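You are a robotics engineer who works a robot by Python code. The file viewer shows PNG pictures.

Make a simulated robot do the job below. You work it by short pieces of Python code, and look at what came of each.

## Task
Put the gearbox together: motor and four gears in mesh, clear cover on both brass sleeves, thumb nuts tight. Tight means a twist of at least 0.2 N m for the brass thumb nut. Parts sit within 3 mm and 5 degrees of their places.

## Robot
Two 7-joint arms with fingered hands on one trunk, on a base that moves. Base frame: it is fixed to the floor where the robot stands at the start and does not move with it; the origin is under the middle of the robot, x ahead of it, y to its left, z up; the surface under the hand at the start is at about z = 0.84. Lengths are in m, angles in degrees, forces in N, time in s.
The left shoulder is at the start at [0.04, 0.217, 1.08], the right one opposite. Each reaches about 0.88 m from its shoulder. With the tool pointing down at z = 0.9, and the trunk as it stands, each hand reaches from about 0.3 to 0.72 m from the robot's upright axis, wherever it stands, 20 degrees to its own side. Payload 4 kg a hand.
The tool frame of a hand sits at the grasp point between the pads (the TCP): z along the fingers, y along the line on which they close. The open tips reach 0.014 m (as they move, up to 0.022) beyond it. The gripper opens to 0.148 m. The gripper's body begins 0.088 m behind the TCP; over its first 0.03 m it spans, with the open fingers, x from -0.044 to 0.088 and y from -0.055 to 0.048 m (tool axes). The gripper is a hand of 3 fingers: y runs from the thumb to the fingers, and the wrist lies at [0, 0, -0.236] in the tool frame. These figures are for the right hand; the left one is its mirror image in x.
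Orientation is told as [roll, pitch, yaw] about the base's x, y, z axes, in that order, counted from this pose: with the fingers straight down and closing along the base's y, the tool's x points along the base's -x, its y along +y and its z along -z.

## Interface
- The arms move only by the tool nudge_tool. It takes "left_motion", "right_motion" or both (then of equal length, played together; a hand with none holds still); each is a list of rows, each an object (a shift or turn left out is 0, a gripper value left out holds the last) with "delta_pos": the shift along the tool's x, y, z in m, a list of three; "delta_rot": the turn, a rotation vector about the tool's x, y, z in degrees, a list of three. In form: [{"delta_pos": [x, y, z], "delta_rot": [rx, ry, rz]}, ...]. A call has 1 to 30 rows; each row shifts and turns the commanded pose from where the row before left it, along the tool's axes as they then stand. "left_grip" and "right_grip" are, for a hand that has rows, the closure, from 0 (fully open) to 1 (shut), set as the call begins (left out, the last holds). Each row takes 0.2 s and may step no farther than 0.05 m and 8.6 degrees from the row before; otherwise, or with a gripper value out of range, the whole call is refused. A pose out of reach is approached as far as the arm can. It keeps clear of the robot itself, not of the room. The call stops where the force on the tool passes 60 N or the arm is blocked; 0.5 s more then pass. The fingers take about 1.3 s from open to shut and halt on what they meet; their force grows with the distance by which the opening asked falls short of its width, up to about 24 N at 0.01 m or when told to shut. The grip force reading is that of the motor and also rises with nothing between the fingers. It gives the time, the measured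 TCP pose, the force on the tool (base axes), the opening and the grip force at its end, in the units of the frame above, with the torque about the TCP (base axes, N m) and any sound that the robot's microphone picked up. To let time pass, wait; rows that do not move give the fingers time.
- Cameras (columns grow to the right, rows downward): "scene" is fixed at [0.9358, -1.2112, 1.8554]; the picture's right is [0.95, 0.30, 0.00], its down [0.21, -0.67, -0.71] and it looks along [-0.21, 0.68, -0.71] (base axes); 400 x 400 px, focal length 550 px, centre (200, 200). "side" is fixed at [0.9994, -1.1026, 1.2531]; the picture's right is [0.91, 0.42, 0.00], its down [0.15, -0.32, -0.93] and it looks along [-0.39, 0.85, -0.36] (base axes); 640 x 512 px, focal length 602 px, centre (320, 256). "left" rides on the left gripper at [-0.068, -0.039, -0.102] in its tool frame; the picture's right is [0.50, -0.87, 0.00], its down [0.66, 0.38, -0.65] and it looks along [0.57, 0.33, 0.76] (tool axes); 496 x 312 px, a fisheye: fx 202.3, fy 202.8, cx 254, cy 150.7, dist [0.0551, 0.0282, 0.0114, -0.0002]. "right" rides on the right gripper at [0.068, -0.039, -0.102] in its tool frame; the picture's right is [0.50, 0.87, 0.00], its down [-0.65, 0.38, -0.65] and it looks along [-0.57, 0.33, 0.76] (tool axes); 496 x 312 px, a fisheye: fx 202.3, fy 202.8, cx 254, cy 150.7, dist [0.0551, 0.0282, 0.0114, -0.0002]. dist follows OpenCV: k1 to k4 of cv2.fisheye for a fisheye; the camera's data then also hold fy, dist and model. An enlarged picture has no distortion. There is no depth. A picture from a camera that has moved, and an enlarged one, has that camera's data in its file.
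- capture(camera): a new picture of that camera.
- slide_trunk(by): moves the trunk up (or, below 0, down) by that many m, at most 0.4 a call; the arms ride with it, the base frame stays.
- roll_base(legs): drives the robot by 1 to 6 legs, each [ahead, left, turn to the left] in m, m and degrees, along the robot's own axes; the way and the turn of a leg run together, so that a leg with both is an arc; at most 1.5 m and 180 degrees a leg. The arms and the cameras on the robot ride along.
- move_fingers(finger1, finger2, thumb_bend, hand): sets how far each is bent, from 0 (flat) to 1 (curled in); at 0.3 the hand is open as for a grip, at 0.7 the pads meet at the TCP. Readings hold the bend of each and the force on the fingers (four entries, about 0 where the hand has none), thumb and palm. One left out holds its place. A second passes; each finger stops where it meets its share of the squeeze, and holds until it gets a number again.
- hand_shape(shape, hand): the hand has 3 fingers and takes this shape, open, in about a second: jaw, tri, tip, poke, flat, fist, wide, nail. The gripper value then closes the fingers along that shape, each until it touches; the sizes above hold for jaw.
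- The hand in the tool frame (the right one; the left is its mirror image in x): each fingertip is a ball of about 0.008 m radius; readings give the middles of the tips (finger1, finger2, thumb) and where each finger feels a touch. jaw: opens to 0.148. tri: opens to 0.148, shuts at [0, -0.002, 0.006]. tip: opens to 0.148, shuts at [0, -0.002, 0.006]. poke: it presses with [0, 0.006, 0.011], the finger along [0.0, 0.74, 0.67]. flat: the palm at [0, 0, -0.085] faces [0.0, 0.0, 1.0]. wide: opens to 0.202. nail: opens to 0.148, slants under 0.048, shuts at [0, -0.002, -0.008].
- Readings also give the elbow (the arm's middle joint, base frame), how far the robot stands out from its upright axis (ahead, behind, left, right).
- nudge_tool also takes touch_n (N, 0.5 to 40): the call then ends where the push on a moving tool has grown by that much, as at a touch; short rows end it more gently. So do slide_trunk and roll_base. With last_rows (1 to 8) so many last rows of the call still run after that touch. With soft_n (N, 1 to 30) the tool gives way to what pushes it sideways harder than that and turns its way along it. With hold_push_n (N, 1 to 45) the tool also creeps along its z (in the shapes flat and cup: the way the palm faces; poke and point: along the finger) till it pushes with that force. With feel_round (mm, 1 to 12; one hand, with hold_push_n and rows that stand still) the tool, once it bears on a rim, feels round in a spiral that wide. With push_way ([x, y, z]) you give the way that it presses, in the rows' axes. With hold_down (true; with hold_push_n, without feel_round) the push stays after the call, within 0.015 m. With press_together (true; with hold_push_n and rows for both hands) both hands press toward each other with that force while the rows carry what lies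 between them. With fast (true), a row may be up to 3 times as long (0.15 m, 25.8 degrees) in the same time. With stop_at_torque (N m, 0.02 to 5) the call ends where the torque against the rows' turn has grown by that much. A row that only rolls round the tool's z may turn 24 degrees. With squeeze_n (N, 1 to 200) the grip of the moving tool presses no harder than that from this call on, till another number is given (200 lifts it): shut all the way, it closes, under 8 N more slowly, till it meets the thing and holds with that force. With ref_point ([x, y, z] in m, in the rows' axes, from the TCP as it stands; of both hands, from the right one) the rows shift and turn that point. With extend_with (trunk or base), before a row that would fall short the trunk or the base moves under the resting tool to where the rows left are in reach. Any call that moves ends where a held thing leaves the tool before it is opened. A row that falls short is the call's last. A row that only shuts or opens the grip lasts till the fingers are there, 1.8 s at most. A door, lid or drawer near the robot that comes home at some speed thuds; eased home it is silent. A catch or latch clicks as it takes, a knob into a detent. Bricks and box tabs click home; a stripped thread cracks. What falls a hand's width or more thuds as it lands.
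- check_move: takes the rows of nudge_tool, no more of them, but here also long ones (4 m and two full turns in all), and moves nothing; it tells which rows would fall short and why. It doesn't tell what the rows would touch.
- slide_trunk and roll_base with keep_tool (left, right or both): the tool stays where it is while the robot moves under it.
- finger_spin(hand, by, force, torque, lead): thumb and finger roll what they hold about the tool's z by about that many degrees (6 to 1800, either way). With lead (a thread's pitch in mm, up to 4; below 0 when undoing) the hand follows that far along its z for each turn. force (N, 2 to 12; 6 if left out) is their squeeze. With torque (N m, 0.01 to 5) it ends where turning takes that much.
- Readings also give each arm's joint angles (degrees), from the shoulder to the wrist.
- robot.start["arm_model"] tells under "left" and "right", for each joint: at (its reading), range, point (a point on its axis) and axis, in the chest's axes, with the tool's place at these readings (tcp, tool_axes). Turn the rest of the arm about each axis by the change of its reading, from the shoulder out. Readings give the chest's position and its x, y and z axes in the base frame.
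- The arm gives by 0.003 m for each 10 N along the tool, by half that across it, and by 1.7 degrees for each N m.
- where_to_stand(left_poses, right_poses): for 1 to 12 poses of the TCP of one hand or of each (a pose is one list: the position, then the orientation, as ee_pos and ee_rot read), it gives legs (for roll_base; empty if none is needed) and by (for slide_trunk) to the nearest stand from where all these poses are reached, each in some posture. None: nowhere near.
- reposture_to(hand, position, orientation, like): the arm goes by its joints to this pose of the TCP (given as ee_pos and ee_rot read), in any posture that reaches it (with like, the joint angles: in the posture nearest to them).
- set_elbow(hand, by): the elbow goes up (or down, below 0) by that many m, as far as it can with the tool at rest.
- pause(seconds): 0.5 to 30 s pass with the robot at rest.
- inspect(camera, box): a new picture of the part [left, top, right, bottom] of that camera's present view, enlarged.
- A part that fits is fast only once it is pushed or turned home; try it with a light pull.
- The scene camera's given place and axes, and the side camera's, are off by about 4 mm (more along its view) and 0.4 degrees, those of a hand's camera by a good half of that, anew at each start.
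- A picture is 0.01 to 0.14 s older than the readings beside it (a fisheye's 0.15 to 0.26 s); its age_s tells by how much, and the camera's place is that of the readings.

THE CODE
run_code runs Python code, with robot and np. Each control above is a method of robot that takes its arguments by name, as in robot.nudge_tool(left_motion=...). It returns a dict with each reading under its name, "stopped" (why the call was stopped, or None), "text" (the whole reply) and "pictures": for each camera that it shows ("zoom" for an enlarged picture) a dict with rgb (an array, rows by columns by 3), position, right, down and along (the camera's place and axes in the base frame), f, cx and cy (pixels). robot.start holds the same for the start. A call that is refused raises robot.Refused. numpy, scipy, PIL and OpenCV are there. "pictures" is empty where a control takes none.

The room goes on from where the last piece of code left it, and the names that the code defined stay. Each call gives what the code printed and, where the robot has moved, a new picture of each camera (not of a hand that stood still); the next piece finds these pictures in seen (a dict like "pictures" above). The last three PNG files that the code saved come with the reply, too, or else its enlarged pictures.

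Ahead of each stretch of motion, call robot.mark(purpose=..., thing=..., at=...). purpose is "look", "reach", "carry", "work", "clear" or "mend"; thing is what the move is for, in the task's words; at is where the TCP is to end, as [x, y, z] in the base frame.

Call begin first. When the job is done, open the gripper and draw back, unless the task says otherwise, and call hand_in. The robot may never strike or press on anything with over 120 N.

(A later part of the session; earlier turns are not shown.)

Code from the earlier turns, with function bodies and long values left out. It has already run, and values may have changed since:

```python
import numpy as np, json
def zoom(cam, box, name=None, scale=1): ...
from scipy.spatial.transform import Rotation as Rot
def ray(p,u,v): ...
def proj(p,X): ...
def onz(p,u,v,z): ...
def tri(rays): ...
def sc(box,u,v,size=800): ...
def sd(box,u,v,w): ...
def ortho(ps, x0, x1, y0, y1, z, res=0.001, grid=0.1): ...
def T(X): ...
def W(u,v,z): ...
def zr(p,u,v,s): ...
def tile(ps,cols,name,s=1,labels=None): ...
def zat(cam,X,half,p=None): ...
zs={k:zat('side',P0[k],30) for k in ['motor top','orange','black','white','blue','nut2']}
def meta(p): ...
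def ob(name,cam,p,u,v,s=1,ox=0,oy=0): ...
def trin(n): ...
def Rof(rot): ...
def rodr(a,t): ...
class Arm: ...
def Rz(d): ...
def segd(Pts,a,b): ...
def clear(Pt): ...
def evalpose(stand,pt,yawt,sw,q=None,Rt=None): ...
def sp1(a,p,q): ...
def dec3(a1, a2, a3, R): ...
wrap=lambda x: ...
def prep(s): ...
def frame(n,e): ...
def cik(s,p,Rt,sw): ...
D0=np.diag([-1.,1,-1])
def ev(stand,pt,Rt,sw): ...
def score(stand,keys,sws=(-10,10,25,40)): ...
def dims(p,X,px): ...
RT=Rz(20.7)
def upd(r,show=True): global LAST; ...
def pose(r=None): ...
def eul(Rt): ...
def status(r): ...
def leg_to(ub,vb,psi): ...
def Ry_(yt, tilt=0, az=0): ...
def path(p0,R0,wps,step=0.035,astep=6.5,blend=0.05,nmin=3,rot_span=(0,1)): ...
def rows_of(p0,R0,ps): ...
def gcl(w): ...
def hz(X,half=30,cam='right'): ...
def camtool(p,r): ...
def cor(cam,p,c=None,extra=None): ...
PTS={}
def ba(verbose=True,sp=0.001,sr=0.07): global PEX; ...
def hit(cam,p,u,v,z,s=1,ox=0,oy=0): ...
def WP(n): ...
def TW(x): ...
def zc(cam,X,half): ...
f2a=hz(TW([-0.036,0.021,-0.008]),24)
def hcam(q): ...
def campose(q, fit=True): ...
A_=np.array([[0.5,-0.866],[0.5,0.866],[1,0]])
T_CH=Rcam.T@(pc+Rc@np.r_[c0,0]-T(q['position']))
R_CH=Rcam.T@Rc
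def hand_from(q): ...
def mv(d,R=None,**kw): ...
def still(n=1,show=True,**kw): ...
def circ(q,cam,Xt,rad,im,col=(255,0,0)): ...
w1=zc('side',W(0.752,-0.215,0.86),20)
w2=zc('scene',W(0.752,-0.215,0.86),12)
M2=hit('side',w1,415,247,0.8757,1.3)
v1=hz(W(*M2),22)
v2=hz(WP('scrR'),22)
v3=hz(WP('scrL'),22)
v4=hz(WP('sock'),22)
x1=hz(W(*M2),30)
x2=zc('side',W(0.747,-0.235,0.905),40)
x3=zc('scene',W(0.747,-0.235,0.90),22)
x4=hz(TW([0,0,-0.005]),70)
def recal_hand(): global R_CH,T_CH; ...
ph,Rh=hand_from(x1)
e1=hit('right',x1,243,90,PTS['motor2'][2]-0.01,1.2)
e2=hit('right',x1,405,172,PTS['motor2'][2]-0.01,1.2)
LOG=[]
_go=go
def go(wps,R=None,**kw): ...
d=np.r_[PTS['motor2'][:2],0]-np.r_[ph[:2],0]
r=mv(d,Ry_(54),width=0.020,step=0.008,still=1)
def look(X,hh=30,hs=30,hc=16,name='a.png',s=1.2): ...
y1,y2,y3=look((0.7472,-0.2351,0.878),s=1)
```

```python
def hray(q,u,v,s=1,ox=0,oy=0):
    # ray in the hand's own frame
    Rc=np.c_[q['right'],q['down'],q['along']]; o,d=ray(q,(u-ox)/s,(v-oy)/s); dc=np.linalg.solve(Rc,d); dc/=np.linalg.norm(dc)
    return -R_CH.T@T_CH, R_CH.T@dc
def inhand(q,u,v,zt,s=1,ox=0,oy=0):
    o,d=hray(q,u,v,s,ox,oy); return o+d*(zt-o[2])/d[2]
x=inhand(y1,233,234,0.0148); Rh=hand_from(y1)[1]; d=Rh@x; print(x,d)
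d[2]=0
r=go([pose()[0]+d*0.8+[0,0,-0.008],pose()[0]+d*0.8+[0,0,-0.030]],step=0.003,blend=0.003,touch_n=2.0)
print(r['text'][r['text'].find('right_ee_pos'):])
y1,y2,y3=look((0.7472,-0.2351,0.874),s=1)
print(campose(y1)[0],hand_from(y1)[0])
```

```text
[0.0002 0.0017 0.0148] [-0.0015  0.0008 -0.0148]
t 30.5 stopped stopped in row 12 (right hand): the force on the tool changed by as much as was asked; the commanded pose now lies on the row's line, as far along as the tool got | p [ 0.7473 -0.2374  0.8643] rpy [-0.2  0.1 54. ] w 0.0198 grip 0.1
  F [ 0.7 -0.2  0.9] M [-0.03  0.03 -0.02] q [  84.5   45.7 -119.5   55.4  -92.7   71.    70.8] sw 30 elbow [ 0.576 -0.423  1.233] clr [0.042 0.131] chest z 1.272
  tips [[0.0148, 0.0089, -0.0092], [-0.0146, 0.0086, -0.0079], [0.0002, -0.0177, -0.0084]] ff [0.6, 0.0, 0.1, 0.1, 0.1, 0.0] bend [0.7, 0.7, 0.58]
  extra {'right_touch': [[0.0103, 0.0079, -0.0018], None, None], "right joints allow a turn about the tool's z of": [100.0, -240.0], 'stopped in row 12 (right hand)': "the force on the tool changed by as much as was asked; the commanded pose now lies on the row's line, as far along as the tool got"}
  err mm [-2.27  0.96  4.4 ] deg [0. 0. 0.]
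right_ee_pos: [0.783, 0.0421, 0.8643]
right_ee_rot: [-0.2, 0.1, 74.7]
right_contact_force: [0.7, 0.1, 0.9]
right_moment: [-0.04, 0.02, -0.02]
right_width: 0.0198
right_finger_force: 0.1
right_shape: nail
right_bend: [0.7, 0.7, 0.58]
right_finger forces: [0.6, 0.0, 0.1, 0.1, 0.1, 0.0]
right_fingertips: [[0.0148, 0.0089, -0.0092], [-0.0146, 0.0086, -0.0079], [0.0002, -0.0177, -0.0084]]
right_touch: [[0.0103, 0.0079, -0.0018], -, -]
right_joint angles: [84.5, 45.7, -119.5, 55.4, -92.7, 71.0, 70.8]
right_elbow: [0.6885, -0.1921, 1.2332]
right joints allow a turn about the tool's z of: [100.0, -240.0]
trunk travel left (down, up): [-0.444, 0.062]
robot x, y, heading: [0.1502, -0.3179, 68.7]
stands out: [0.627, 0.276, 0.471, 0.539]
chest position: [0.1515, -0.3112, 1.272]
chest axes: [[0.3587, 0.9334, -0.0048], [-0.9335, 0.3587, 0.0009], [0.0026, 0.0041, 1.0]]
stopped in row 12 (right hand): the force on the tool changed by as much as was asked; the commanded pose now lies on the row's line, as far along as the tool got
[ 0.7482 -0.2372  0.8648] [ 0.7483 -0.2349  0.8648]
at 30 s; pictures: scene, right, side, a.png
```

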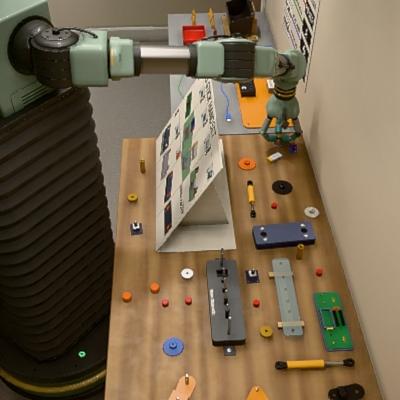

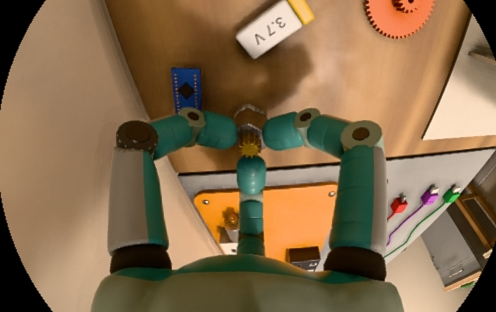

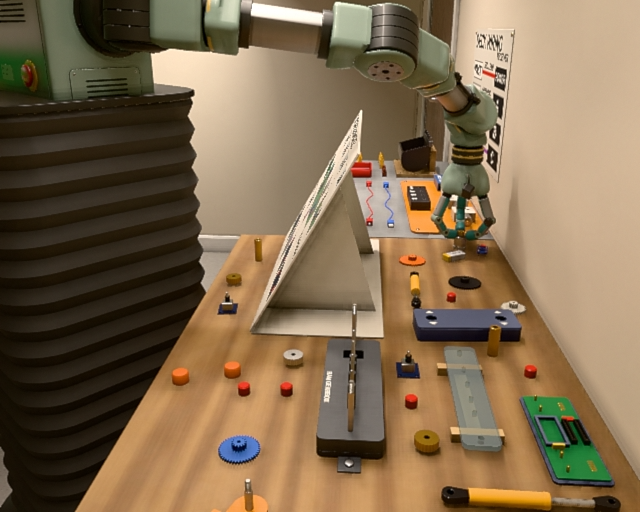

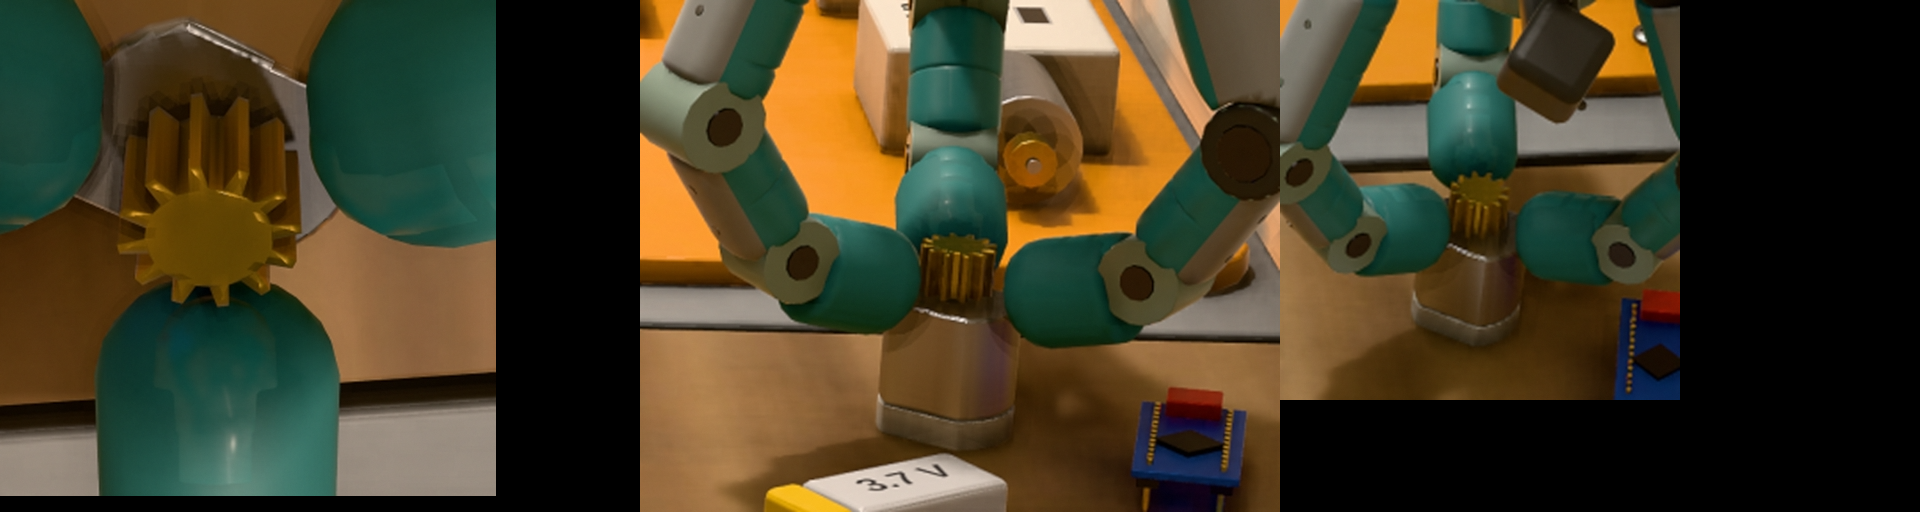

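```python
r=upd(robot.nudge_tool(right_motion=[{'delta_pos':[0,0,-0.001]}]+[{'delta_pos':[0,0,0]}]*4,right_grip=1.0,squeeze_n=6))
y1,y2,y3=look((0.7472,-0.2351,0.874),s=1)
```

```text
t 32.1 stopped None | p [ 0.748  -0.2369  0.8664] rpy [-0.2  0.1 54. ] w 0.0116 grip 3.9
  F [-1.3 -1.3 -0.4] M [-0.   -0.01  0.03] q [  84.7   45.9 -119.5   55.8  -92.8   71.    71. ] sw 30 elbow [ 0.576 -0.423  1.235] clr [0.043 0.131] chest z 1.272
  tips [[0.0098, 0.0055, -0.0096], [-0.0096, 0.0065, -0.0095], [0.0002, -0.0133, -0.0099]] ff [2.3, 1.5, 0.0, 0.0, 2.1, 0.1] bend [0.73, 0.73, 0.6]
  extra {'left_mean force': [-0.05, -0.15, 0.0], 'right_mean force': [-0.18, -0.09, -0.09], 'right_touch': [[0.0045, 0.0018, -0.0092], [-0.0055, 0.0026, -0.0101], [-0.0001, -0.0056, -0.0092]], "right joints allow a turn about the tool's z of": [100.0, -240.0]}
at 32 s; pictures: scene, right, side, a.png
```

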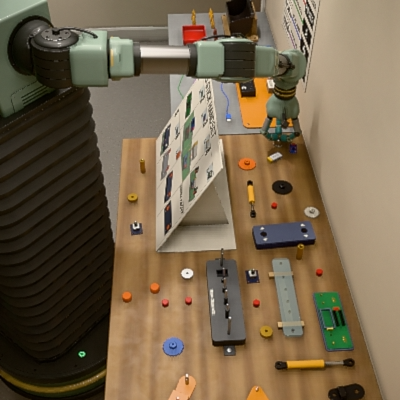

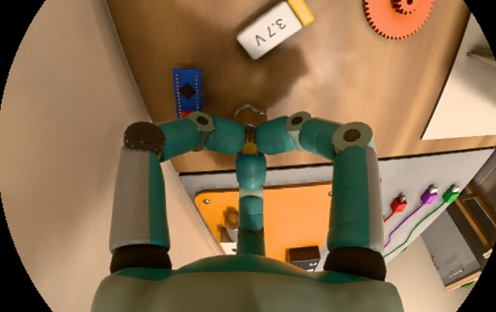

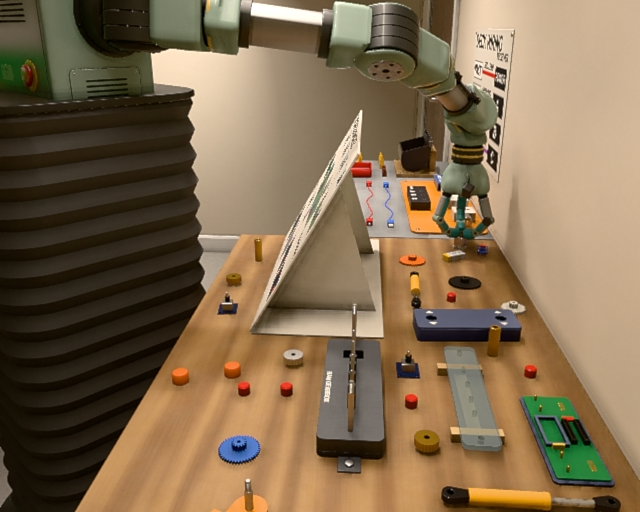

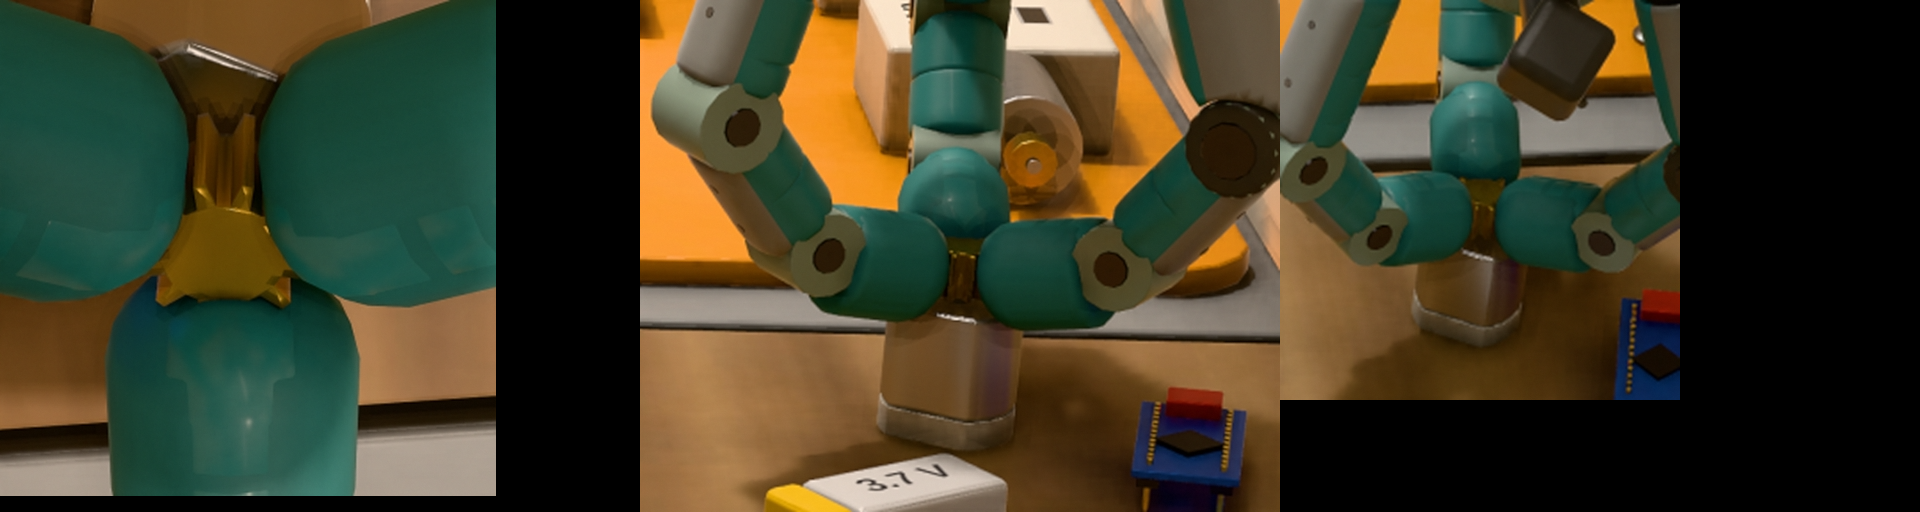

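```python
robot.mark(purpose='carry',thing='motor',at=W(0.543,-0.706,0.872).tolist())
r=upd(robot.nudge_tool(right_motion=[{'delta_pos':[0,0,0]}]*3+[{'delta_pos':[0,0,-d]} for d in (0.002,0.004,0.006,0.008,0.006,0.004)],right_grip=1.0,squeeze_n=10))
y1,y2,y3=look(pose()[0]+[0,0,-0.002],hh=40,s=1)
```

```text
t 34.3 stopped None | p [ 0.746  -0.238   0.8976] rpy [-0.2  0.1 54. ] w 0.0099 grip 7.3
  F [0.4 0.2 0.5] M [0.04 0.02 0.03] q [  89.    47.7 -120.5   59.6  -94.4   74.    71.8] sw 28 elbow [ 0.579 -0.437  1.252] clr [0.062 0.13 ] chest z 1.272
  tips [[0.0098, 0.0055, -0.0096], [-0.0102, 0.0047, -0.0098], [0.0003, -0.0123, -0.0089]] ff [4.4, 3.7, 0.1, 0.0, 4.6, 0.1] bend [0.73, 0.74, 0.61]
  extra {'right_touch': [[0.0051, 0.0026, -0.009], [-0.005, 0.0024, -0.0104], [-0.0008, -0.006, -0.0087]], "right joints allow a turn about the tool's z of": [100.0, -240.0]}
at 34 s; pictures: scene, right, side, a.png
```

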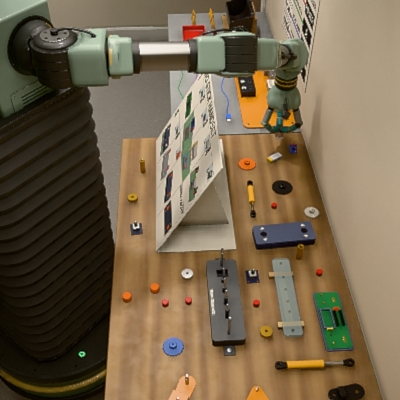

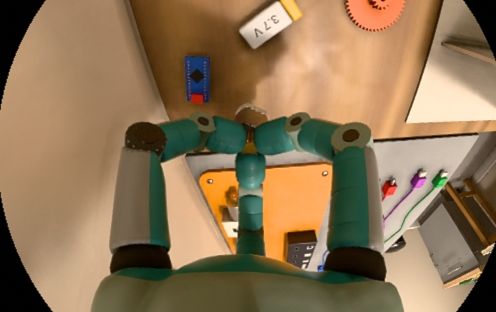

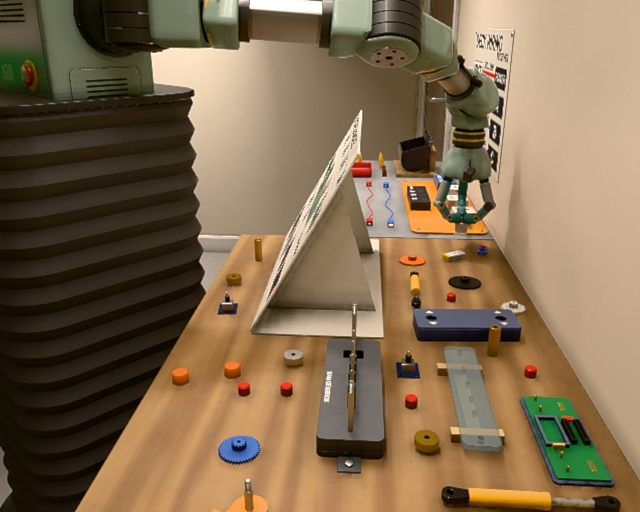

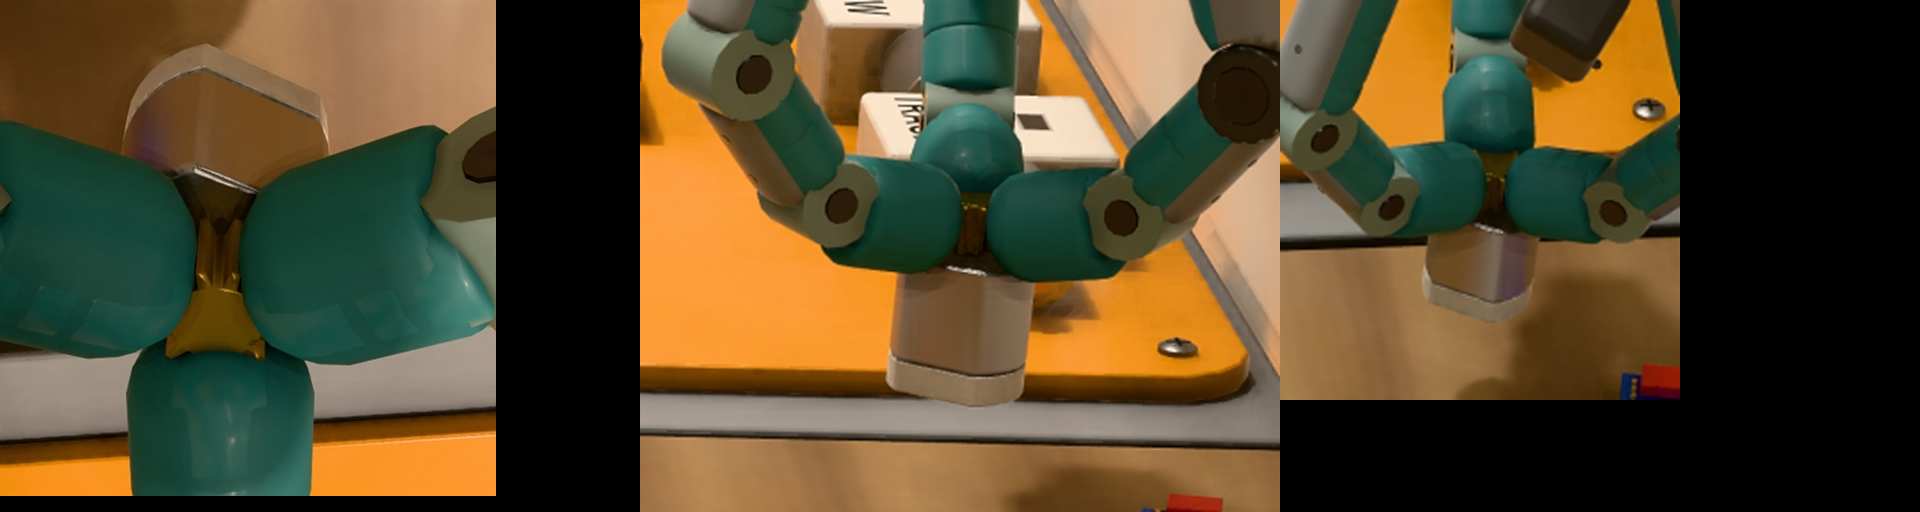

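```python
for k,pt in {'orange':(0.6475,-0.316,0.845),'black':(0.73,-0.415,0.845),'white':(0.775,-0.513,0.845),'blue':(0.426,-0.873,0.845),'pocket':(0.543,-0.706,0.87)}.items():
    for vb in (-0.44,-0.47,-0.5):
        r_=ev((0.028,vb,48,1.271),pt,Rz(30)@D0,30); print(k,vb,None if r_ is None else (np.round(r_[0]),np.round(r_[2],3)))
r=go([(0.735,-0.25,0.955)],step=0.02)
lg=leg_to(0.028,-0.46,48); lg[2]=0.0
r=upd(robot.roll_base(legs=[lg])); x,y,hd=r['robot x, y, heading']; print(T([x,y,0]),hd-20.7)
wp=[(0.70,-0.708,0.96),(0.543,-0.708,0.95)]
c=go(wp,Ry_(90),check=True,blend=0.08)
```

```text
orange -0.44 (array([  87.,   48., -124.,   80., -103.,   63.,  122.]), array([0.025, 0.162]))
orange -0.47 (array([  86.,   43., -123.,   76., -100.,   64.,  121.]), array([0.021, 0.164]))
orange -0.5 (array([  85.,   39., -123.,   70.,  -98.,   65.,  120.]), array([0.017, 0.169]))
black -0.44 (array([  83.,   57., -119.,   68.,  -97.,   66.,   98.]), array([0.033, 0.139]))
black -0.47 (array([  83.,   53., -119.,   64.,  -96.,   67.,   99.]), array([0.031, 0.138]))
black -0.5 (array([  82.,   49., -119.,   60.,  -94.,   68.,   98.]), array([0.029, 0.138]))
white -0.44 (array([  77.,   64., -113.,   57.,  -93.,   69.,   79.]), array([0.029, 0.131]))
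white -0.47 (array([  78.,   60., -114.,   55.,  -93.,   69.,   81.]), array([0.03 , 0.128]))
white -0.5 (array([  78.,   57., -115.,   53.,  -92.,   69.,   82.]), array([0.029, 0.126]))
blue -0.44 (array([  90.,  142., -129.,  110., -122.,   62.,   64.]), array([0.214, 0.484]))
blue -0.47 (array([  90.,  140., -130.,  115., -127.,   63.,   72.]), array([0.214, 0.478]))
blue -0.5 (array([  90.,  138., -132.,  119., -131.,   65.,   79.]), array([0.214, 0.469]))
pocket -0.44 (array([  82.,  112., -121.,  116., -123.,   64.,   99.]), array([0.03, 0.32]))
pocket -0.47 (array([  81.,  108., -120.,  118., -125.,   65.,  106.]), array([0.03 , 0.305]))
pocket -0.5 (array([  78.,  104., -117.,  120., -127.,   65.,  112.]), array([0.03, 0.29]))
t 35.8 stopped None | p [ 0.736  -0.2484  0.9535] rpy [-0.2  0.1 54. ] w 0.0099 grip 7.0
  F [-0.2 -0.3  0. ] M [0.   0.   0.02] q [  98.    52.5 -122.5   69.7  -98.4   79.6   74.6] sw 25 elbow [ 0.581 -0.467  1.292] clr [0.098 0.132] chest z 1.272
  tips [[0.0098, 0.0055, -0.0096], [-0.0102, 0.0047, -0.0098], [0.0003, -0.0123, -0.0089]] ff [4.1, 3.8, 0.0, 0.1, 4.7, 0.0] bend [0.73, 0.74, 0.61]
  extra {'right_touch': [[0.0059, 0.0021, -0.0095], [-0.0047, 0.0018, -0.0099], [-0.0003, -0.0061, -0.0093]], "right joints allow a turn about the tool's z of": [100.0, -240.0]}
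  err mm [ 1.01  1.6  -1.5 ] deg [0. 0. 0.]
t 37.9 stopped None | p [ 0.7364 -0.355   0.9529] rpy [-0.2  0.1 54.3] w 0.0101 grip 6.6
  F [ 0.2 -0.6 -0.4] M [-0.01 -0.01  0.02] q [  98.    52.4 -122.5   69.6  -98.3   79.6   74.6] sw 25 elbow [ 0.584 -0.573  1.289] clr [0.1   0.131] chest z 1.2738
  tips [[0.0098, 0.0055, -0.0096], [-0.0083, 0.0063, -0.0101], [0.0003, -0.0123, -0.0089]] ff [4.4, 4.0, 0.1, 0.1, 4.8, 0.0] bend [0.73, 0.74, 0.61]
  extra {'right_touch': [[0.0048, 0.0012, -0.0083], [-0.0032, 0.0023, -0.0103], [0.0012, -0.0057, -0.0085]]}
[ 0.0263 -0.4605  0.    ] 48.5
16 rows every row is in reach
right fingertips at the last pose, as now bent (base frame): [[0.756, -0.483, 0.959], [0.75, -0.465, 0.96], [0.77, -0.467, 0.959]]
at 38 s; pictures: scene, right, left, side
```

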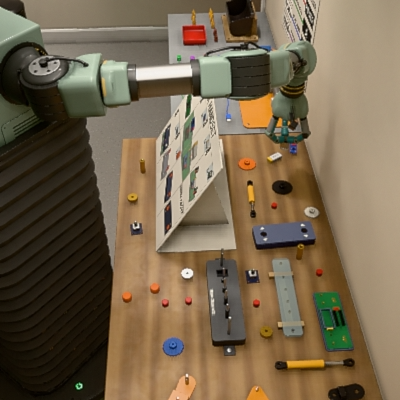

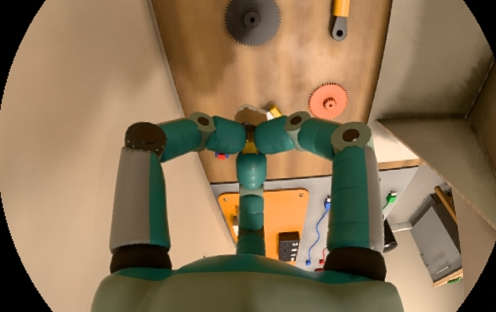

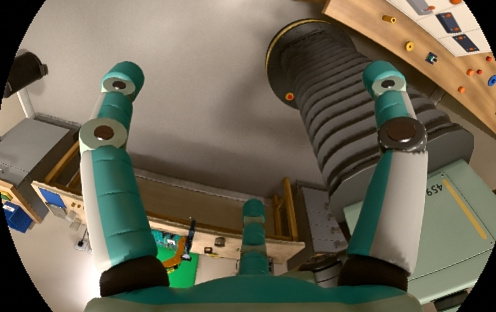

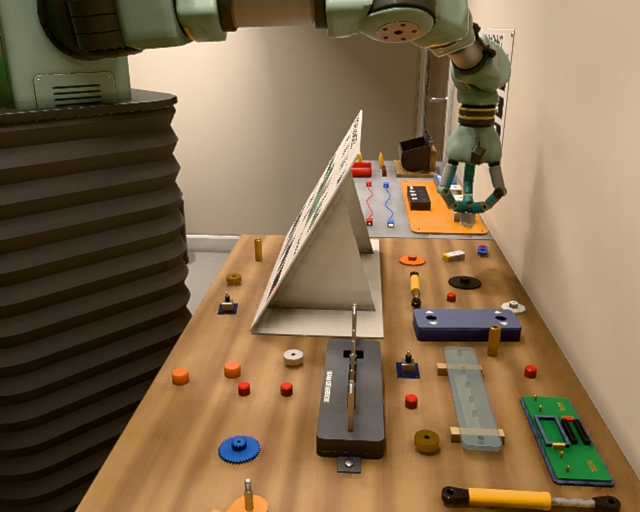

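```python
z1=hz(WP('black'),28); z2=hz(WP('orange'),24); z3=hz(WP('scrL'),16)
tile([z1,z2,z3],3,'b.png',1)
r=go(wp,Ry_(90),blend=0.08,step=0.03)
y1,y2,y3=look((0.543,-0.706,0.905),hh=70,hs=64,hc=36,s=1.2)
```

```text
t 42.4 stopped None | p [ 0.5424 -0.7059  0.9502] rpy [-0.1 -0.1 90.1] w 0.0097 grip 7.7
  F [ 0.2 -0.4  0.2] M [ 0.    0.01 -0.02] q [  98.8  121.3 -111.6  124.7 -131.5   97.1   24.1] sw 5 elbow [ 0.352 -0.912  1.236] clr [0.067 0.352] chest z 1.2715
  tips [[0.0098, 0.0055, -0.0096], [-0.0105, 0.005, -0.0091], [0.0003, -0.0123, -0.0089]] ff [4.6, 3.9, 0.1, 0.1, 4.7, 0.0] bend [0.73, 0.74, 0.61]
  extra {'right_touch': [[0.0047, 0.0023, -0.0089], [-0.0047, 0.0019, -0.0094], [0.0001, -0.0058, -0.0093]], "right joints allow a turn about the tool's z of": [180.0, -210.0]}
  err mm [-0.6   2.11  0.2 ] deg [ 0.1 -0.1  0.1]
at 42 s; pictures: scene, right, side, b.png
```

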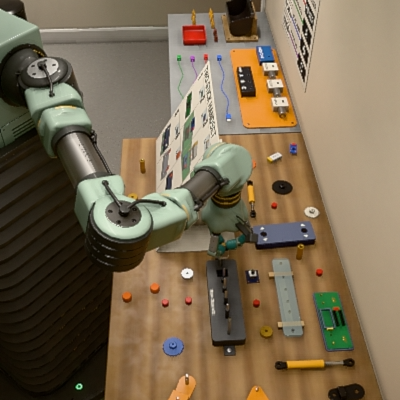

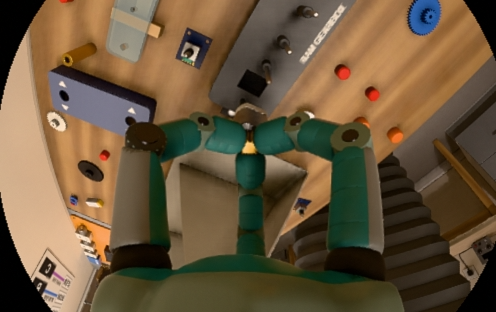

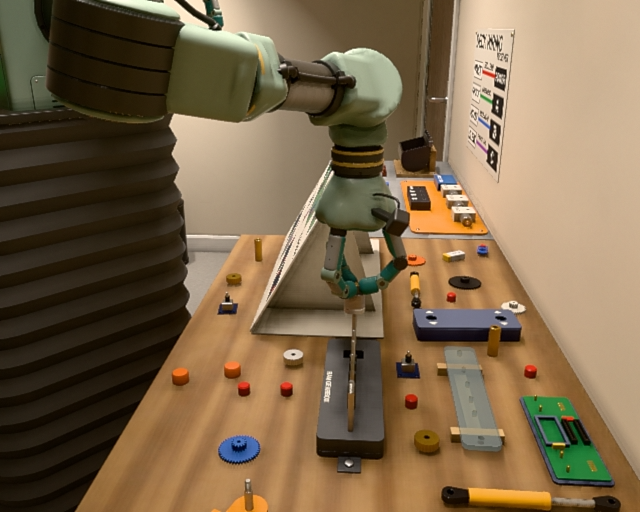

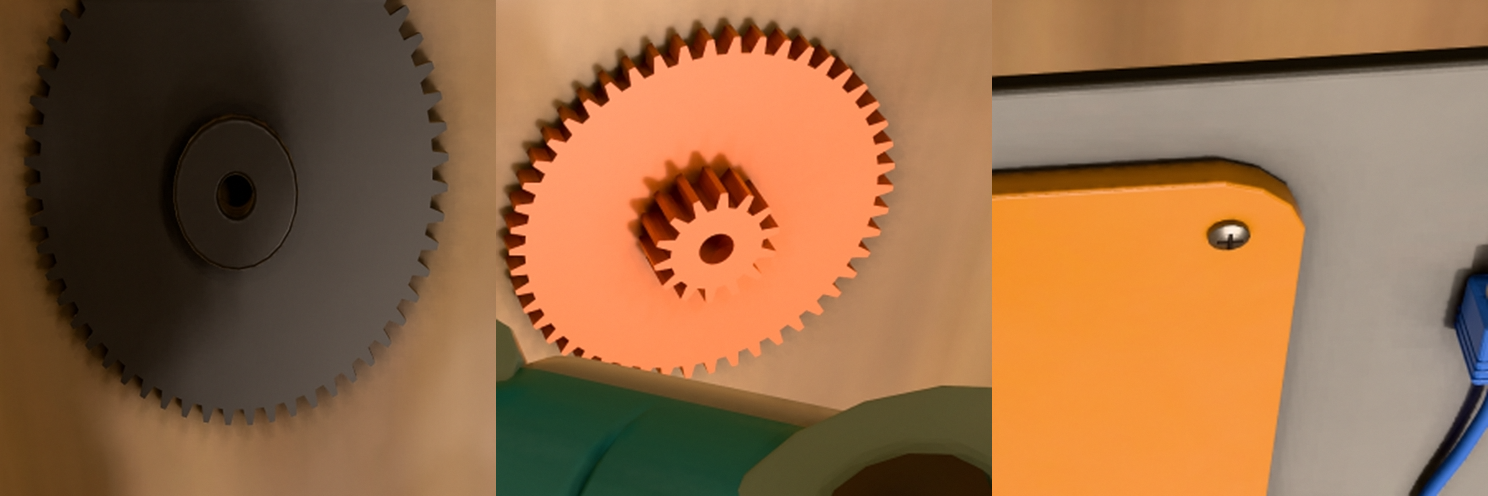

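```python
ob('black','right',z1,236,196); ob('orange','right',z2,716,249,1,496,0); ob('scrL','right',z3,1229,237,1,992,0)
a1=hz(W(0.543,-0.712,0.88),26); a2=hz(W(0.543,-0.765,0.90),26); a3=hz(W(*(pose()[0]+[0,0,-0.018])),26); a4=hz(W(0.426,-0.873,0.85),20)
tile([a1,a2,a3,a4],2,'a.png',1.2)
a5=zc('side',W(0.543,-0.706,0.93),28); a6=zc('scene',W(0.543,-0.706,0.93),16); a7=hz(W(0.732,-0.657,0.87),22); a8=hz(W(0.79,-0.513,0.85),14)
tile([a5,a6,a7,a8],2,'b.png',1.2)
```

```text
at 42 s; pictures: a.png, b.png
```

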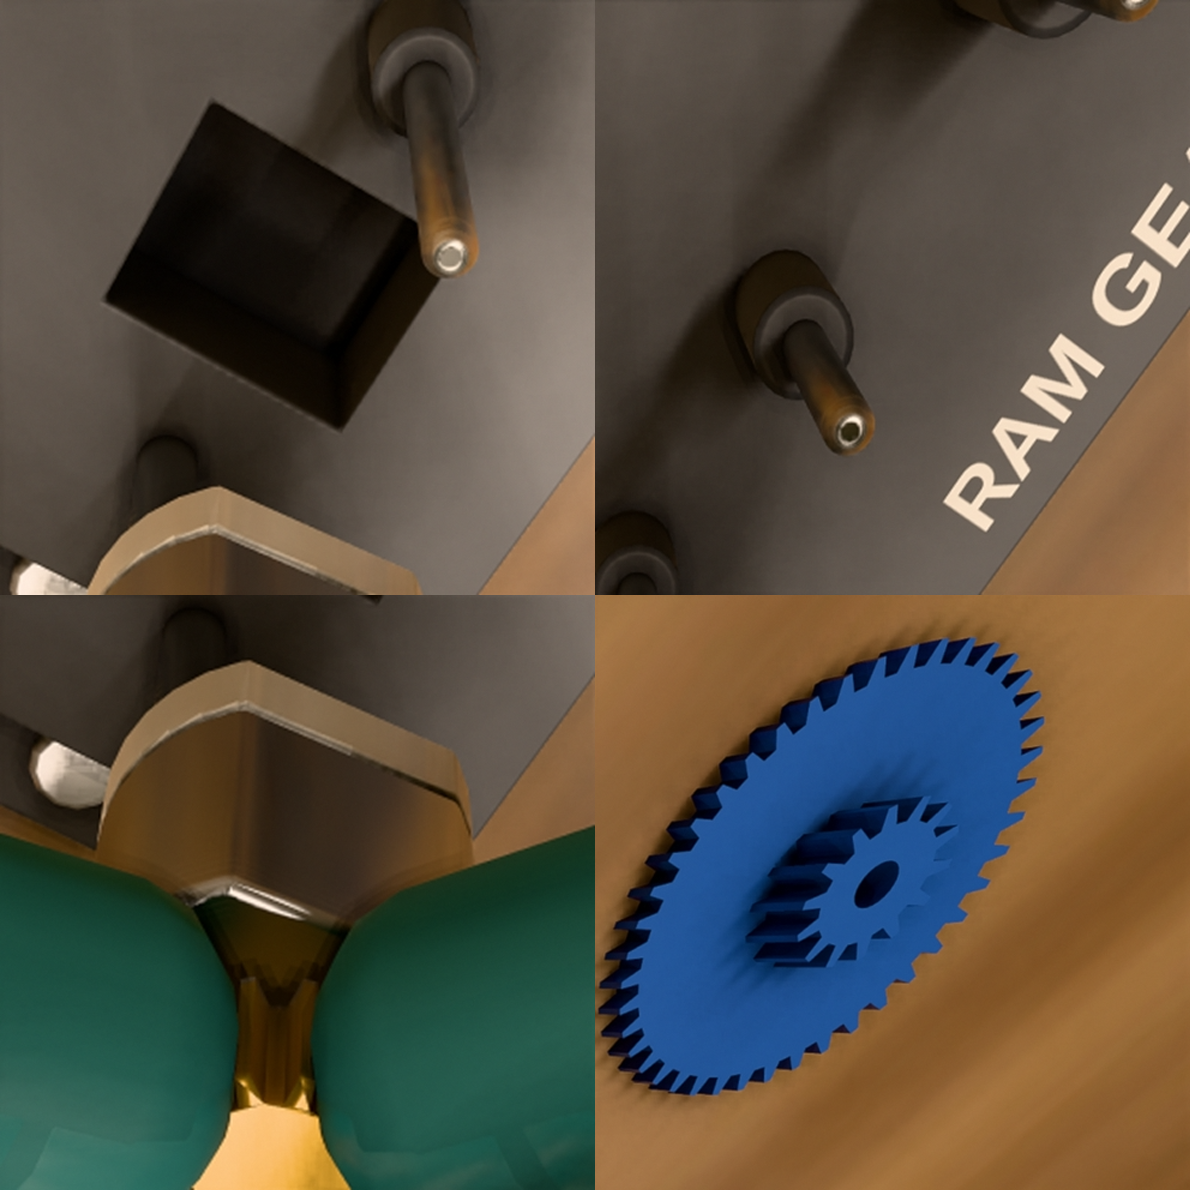

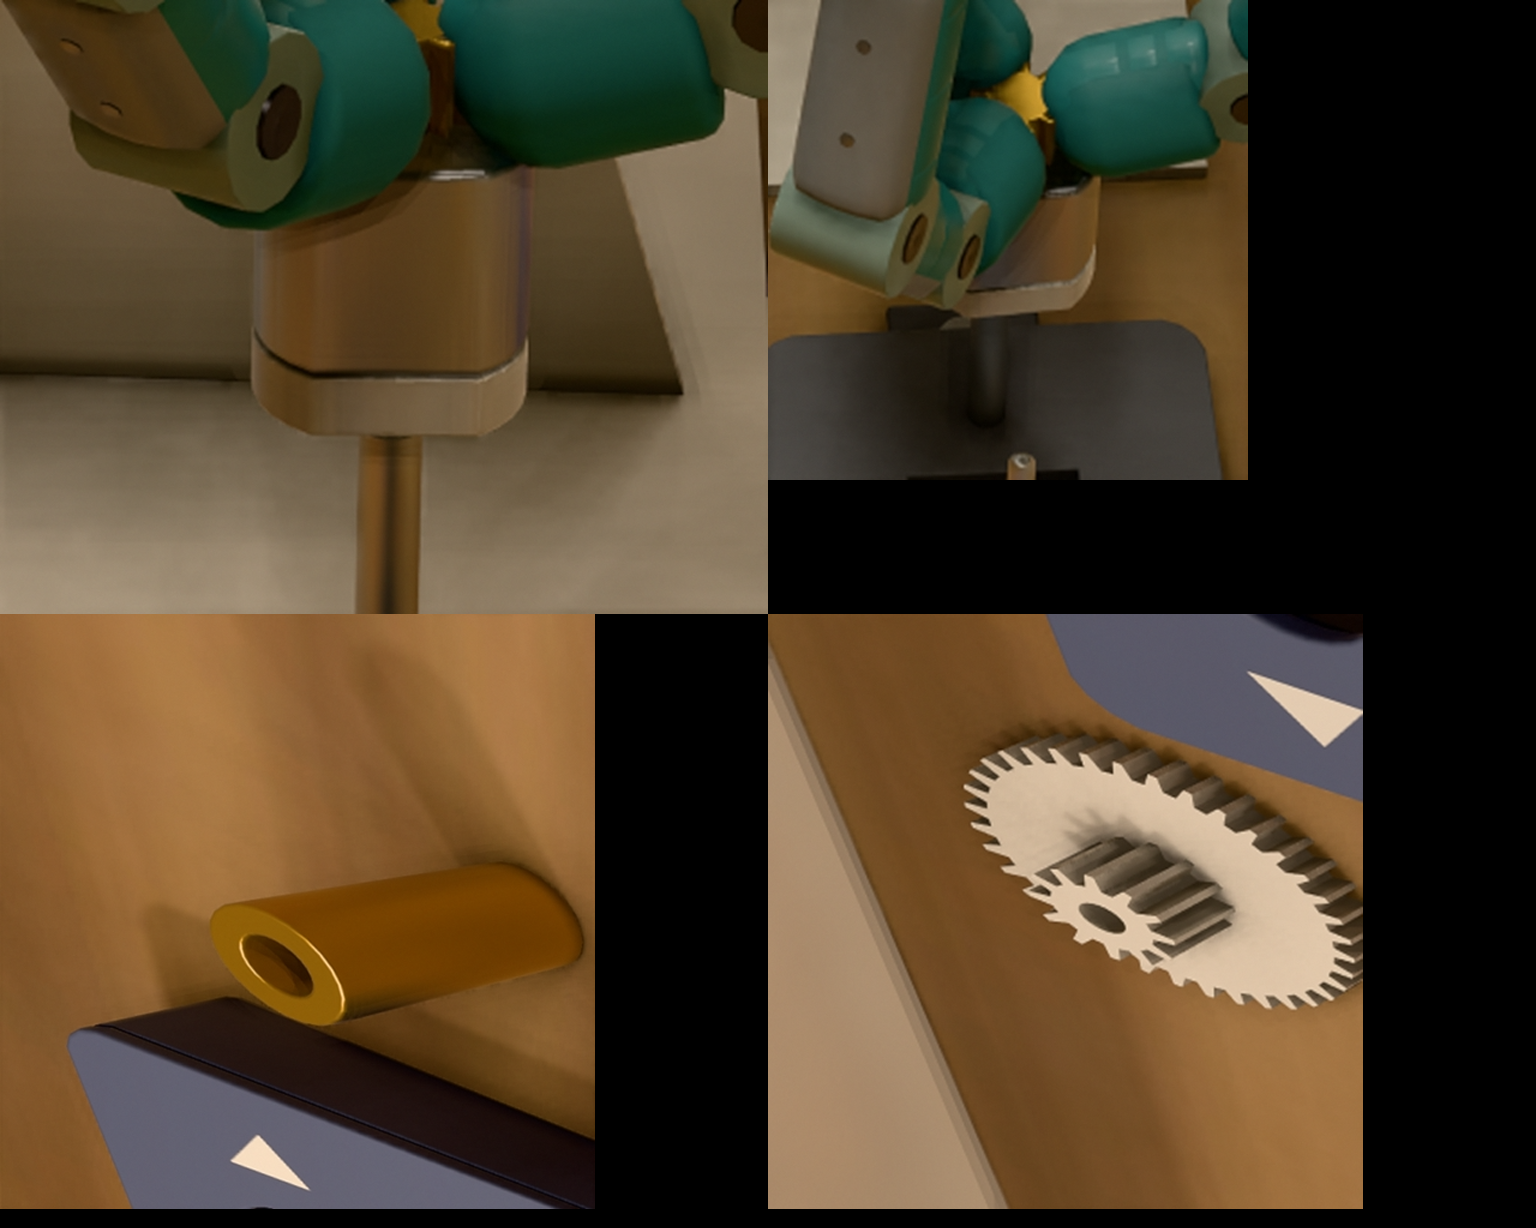

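```python
def obn(cam,q,u,v,s=1,ox=0,oy=0,cands=None):
    c=cor(cam,q); uv=np.array([(u-ox)/s,(v-oy)/s])
    n=min(cands,key=lambda n:np.linalg.norm(proj(c,WP(n))-uv)); print(n,np.round(proj(c,WP(n))-uv,1)); ob(n,cam,q,u,v,s,ox,oy)
for u,v in ((212,98),(102,301),(342,432)): obn('right',a1,u,v,1.2,cands=['pFL','pFR','pNL','pNR'])
ob('s1','right',a1,450,257,1.2); ob('s2','right',a2,850,431,1.2,595,0)
ob('blue','right',a4,877,883,1.2,595,595); ob('sl2','right',a7,277,965,1.2,0,614); ob('white','right',a8,1102,917,1.2,768,614)
ob('blue','side',zs['blue'],318,252); ob('white','side',zs['white'],338,252)
ob('mA','right',a3,248,659,1.2,0,595); ob('mB','right',a3,455,750,1.2,0,595); ob('mA','side',a5,483,436,1.2); ob('mB','side',a5,308,435,1.2)
ob('mA2','right',a3,229,883,1.2,0,595); ob('mA2','side',a5,493,175,1.2)
ba()
ph,Rh=hand_from(a1); print('hand',ph,pose()[0],campose(a1)[0],campose(a1,False)[0])
mA,mB=PTS['mA'],PTS['mB']; e=(mA-mB); print('edge',e,np.degrees(np.arctan2(e[1],e[0])),'vert',PTS['mA2']-mA)
mc=(mA+mB)/2+0.00973*np.array([-e[1],e[0],0])/np.hypot(*e[:2]); pk=np.mean([PTS[n] for n in ('pFL','pFR','pNL','pNR')],0)
print('motor bottom',mc,'pocket',pk,'shift',pk-mc, 'in hand',Rh.T@(mc-ph))
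print('pocket yaw',np.degrees(np.arctan2(*(PTS['studF']-PTS['studN'])[1::-1]))-90)
```

```text
pNR [-26.    2.7]
pFR [-20.1  -4.7]
pFL [-25.1  -1.6]
cost 76.0
scene [ 0.42  1.23 -2.23] [-0.054  0.164  0.234]
side [ 1.23 -0.2   0.19] [ 0.008 -0.035  0.007]
right [ 1.59 -0.51 -1.52] [-0.196 -0.12  -0.056]
 pose [ 0.626 -0.318  1.104] [-0.27 -0.35 -0.47] [-0.01  0.   -0.04]
 pose [ 0.626 -0.315  1.027] [-0.46 -0.23  0.6 ] [ 0.01 -0.07 -0.05]
 pose [ 0.686 -0.32   1.054] [-0.03 -0.54  0.29] [-0.05  0.01 -0.02]
 pose [ 0.735 -0.312  1.014] [-0.42  1.12 -0.35] [0.07 0.04 0.1 ]
 pose [ 0.728 -0.433  1.056] [-0.13  0.2   0.3 ] [-0.    0.01  0.05]
 pose [ 0.581 -0.775  1.053] [ 0.73  0.19 -0.17] [-0.   -0.   -0.03]
studF    [ 0.5429 -0.6861  0.9214] sc:0.09 si:0.04
s1       [ 0.5427 -0.7326  0.9099] sc:0.09 si:0.06 ri:0.02
s2       [ 0.5426 -0.7596  0.9098] sc:0.09 si:0.07 ri:0.04
s3       [ 0.5425 -0.7911  0.9102] sc:0.05 si:0.02
s4       [ 0.5424 -0.8245  0.9098] sc:0.03 si:0.01
studN    [ 0.5423 -0.8642  0.9216] sc:0.08 si:0.03
pFL      [ 0.5298 -0.698   0.8623] sc:0.16 si:0.18 ri:0.11
pFR      [ 0.5559 -0.6979  0.8621] sc:0.24 si:0.08 ri:0.03
pNL      [ 0.5299 -0.7185  0.862 ] sc:0.00 si:0.00
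pNR      [ 0.5559 -0.7193  0.8624] sc:0.27 si:0.04 ri:0.05
motor    [ 0.6548 -0.2466  0.8758] sc:0.31 si:0.21 ri:0.16 ri:0.07
boardB   [ 0.5846 -0.623   0.8418] sc:0.07 si:0.03
orange   [ 0.6474 -0.3174  0.8512] ri:0.22 sc:0.27 si:0.04 ri:0.22 ri:0.04
scrR     [ 0.807  -0.1417  0.8468] ri:0.17 sc:0.62 si:0.16 ri:0.16 ri:0.30 ri:0.22
sock     [ 0.7887 -0.0631  0.8702] ri:0.40 sc:0.09 si:0.21 ri:0.14 ri:0.33
shtip    [ 0.7793 -0.129   0.8578] ri:0.68 sc:0.87 si:0.06 ri:0.34 ri:0.43
scrL     [ 0.672  -0.1411  0.8466] ri:0.24 sc:0.30 si:0.34 ri:0.91 ri:0.34 ri:0.20 ri:0.06
black    [ 0.73   -0.4163  0.851 ] sc:0.15 si:0.14 ri:0.04
capF1    [ 0.6079 -0.258   0.9337] si:0.15 sc:0.45 ri:0.16
capT     [ 0.6738 -0.2783  0.9384] si:0.04 sc:0.16 ri:0.02
capF2    [ 0.6776 -0.1992  0.9339] ri:0.17 si:0.27 sc:0.11
motor2   [ 0.7473 -0.2362  0.8759] si:0.10 sc:0.12 ri:0.20 ri:0.13
capF1b   [ 0.7098 -0.2565  0.9251] si:0.20 sc:0.35 ri:0.16
capTb    [ 0.7755 -0.2658  0.9236] si:0.14 sc:0.32
blue     [ 0.4269 -0.8752  0.8506] ri:0.01 si:0.01
white    [ 0.7894 -0.5143  0.8515] ri:0.00 si:0.01
mA       [ 0.5513 -0.7153  0.9226] ri:0.05 si:0.09
mB       [ 0.5359 -0.7163  0.9225] ri:0.15 si:0.26
mA2      [ 0.5514 -0.7147  0.9481] ri:0.11 si:0.21
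known [0.9 1.6 3.5 0.6 1.  0.9 2.1 1.8 0.7 1.2]
hand [ 0.5426 -0.7055  0.9509] [ 0.5424 -0.7059  0.9502] [ 0.5428 -0.7068  0.9506] [ 0.5421 -0.707   0.9508]
edge [0.0154 0.001  0.0001] 3.672755860393133 vert [0.0002 0.0006 0.0255]
motor bottom [ 0.543  -0.7061  0.9225] pocket [ 0.5429 -0.7084  0.8622] shift [-0.0001 -0.0023 -0.0604] in hand [ 0.0006 -0.0004  0.0283]
pocket yaw -0.19638250136010527
at 42 s; pictures: none, as the robot has not moved
```

```python
recal_hand(); ph,Rh=hand_from(a1)
A1=hit('right',a3,248,659,0.9225,1.2,0,595); B1=hit('right',a3,455,750,0.9225,1.2,0,595); e=B1-A1; print(A1,B1,np.degrees(np.arctan2(-e[1],-e[0])),np.linalg.norm(e))
A1=hit('right',a3,244,703,0.9275,1.2,0,595); B1=hit('right',a3,459,800,0.9275,1.2,0,595); e=B1-A1; print(A1,B1,np.degrees(np.arctan2(-e[1],-e[0])),np.linalg.norm(e))
print(Rot.from_matrix(Rh@D0).as_euler('xyz',degrees=True))
b1=hz(W(0.543,-0.716,0.9235),14); b2=hz(W(*(ph+[0,0,0.005])),20)
tile([b1,b2],2,'a.png',1.5)
for a,b in LOG: print(np.round(a*1000,1),np.round((b-a)*1000,1))
```

```text
hand centre [-0.0014  0.0003]
[ 0.5512 -0.7153  0.9225] [ 0.5361 -0.7164  0.9225] 4.137315753752174 0.015177472608906057
[ 0.5511 -0.7148  0.9275] [ 0.5356 -0.7157  0.9275] 3.1950583706762536 0.015530000198062955
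[-0.0407 -0.0187 90.0289]
[  1.3  -4.1 -21. ] [ 2.4 -2.   1.1]
[ -1.2   0.7 -30. ] [-2.3  1.   4.4]
[-11.  -12.   57.4] [ 1.   1.6 -1.5]
[-193.4 -353.    -2.9] [-0.6  2.1  0.2]
at 42 s; pictures: a.png
```

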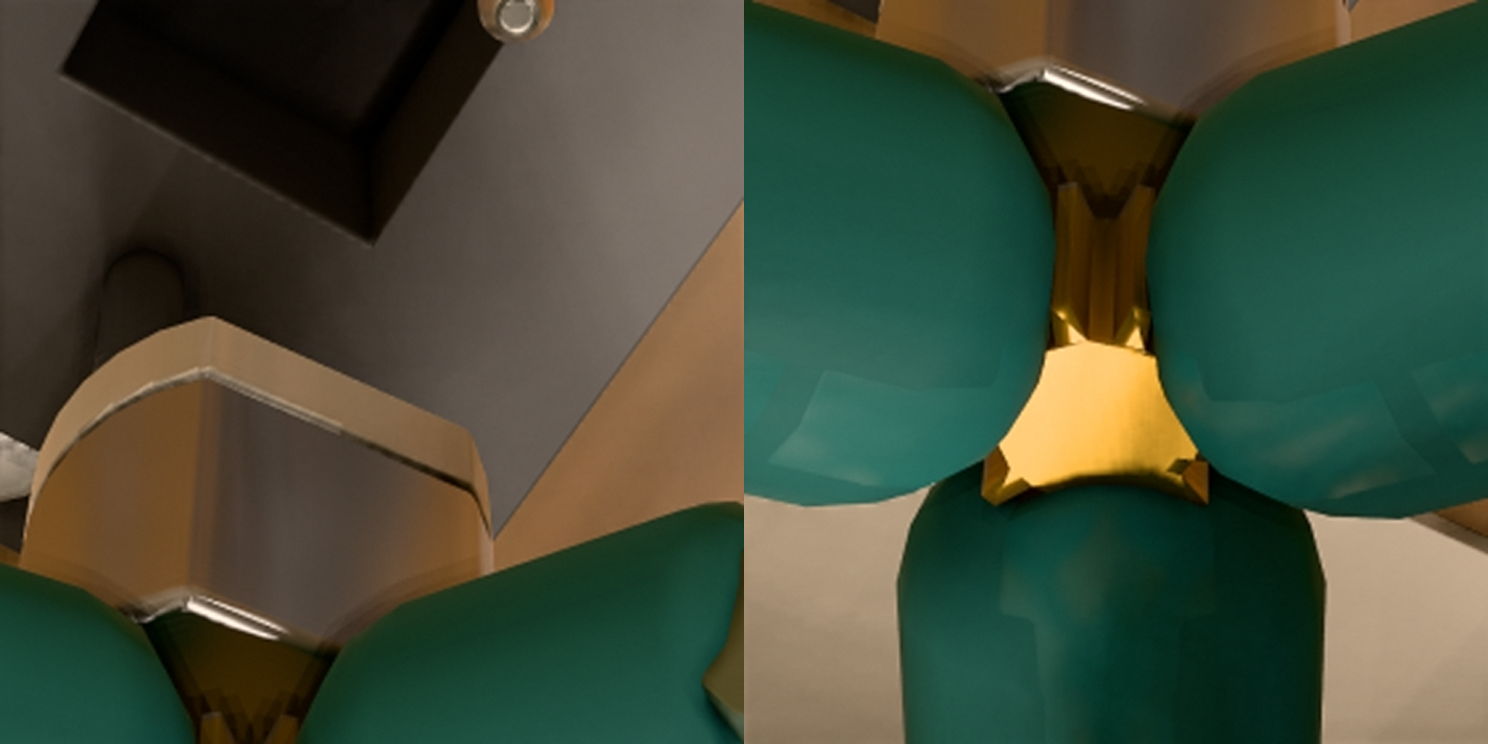

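```python
p0=pose()[0]
r=go([p0+[-0.003,-0.0026,-0.012],p0+[-0.003,-0.0026,-0.056]],Ry_(88),step=0.005,blend=0.005,rot_span=(0,0.3),touch_n=3)
b1=hz(W(0.543,-0.715,0.868),26); b2=zc('side',W(0.543,-0.712,0.875),28); b3=zc('scene',W(0.543,-0.706,0.885),22); b4=hz(W(0.543,-0.72,0.89),80)
tile([b1,b2,b3,b4],2,'a.png',1.2)
```

```text
t 45.7 stopped None | p [ 0.5366 -0.7127  0.8923] rpy [ 0.3 -0.1 88.2] w 0.0097 grip 6.9
  F [-0.2  0.2 -0.5] M [ 0.02 -0.02  0.01] q [ 104.   121.  -125.7  120.7 -134.4   87.9   29.2] sw 10 elbow [ 0.353 -0.908  1.219] clr [0.043 0.351] chest z 1.274
  tips [[0.0098, 0.0055, -0.0096], [-0.0105, 0.005, -0.0091], [0.0003, -0.0123, -0.0089]] ff [4.5, 3.9, 0.0, 0.0, 4.7, 0.0] bend [0.73, 0.74, 0.61]
  extra {'right_touch': [[0.0048, 0.0017, -0.009], [-0.0046, 0.0027, -0.0089], [-0.0002, -0.0059, -0.0088]], "right joints allow a turn about the tool's z of": [170.0, -220.0]}
  err mm [-2.78 -4.2  -1.9 ] deg [0.11 0.3  0.2 ]
at 46 s; pictures: scene, right, side, a.png
```

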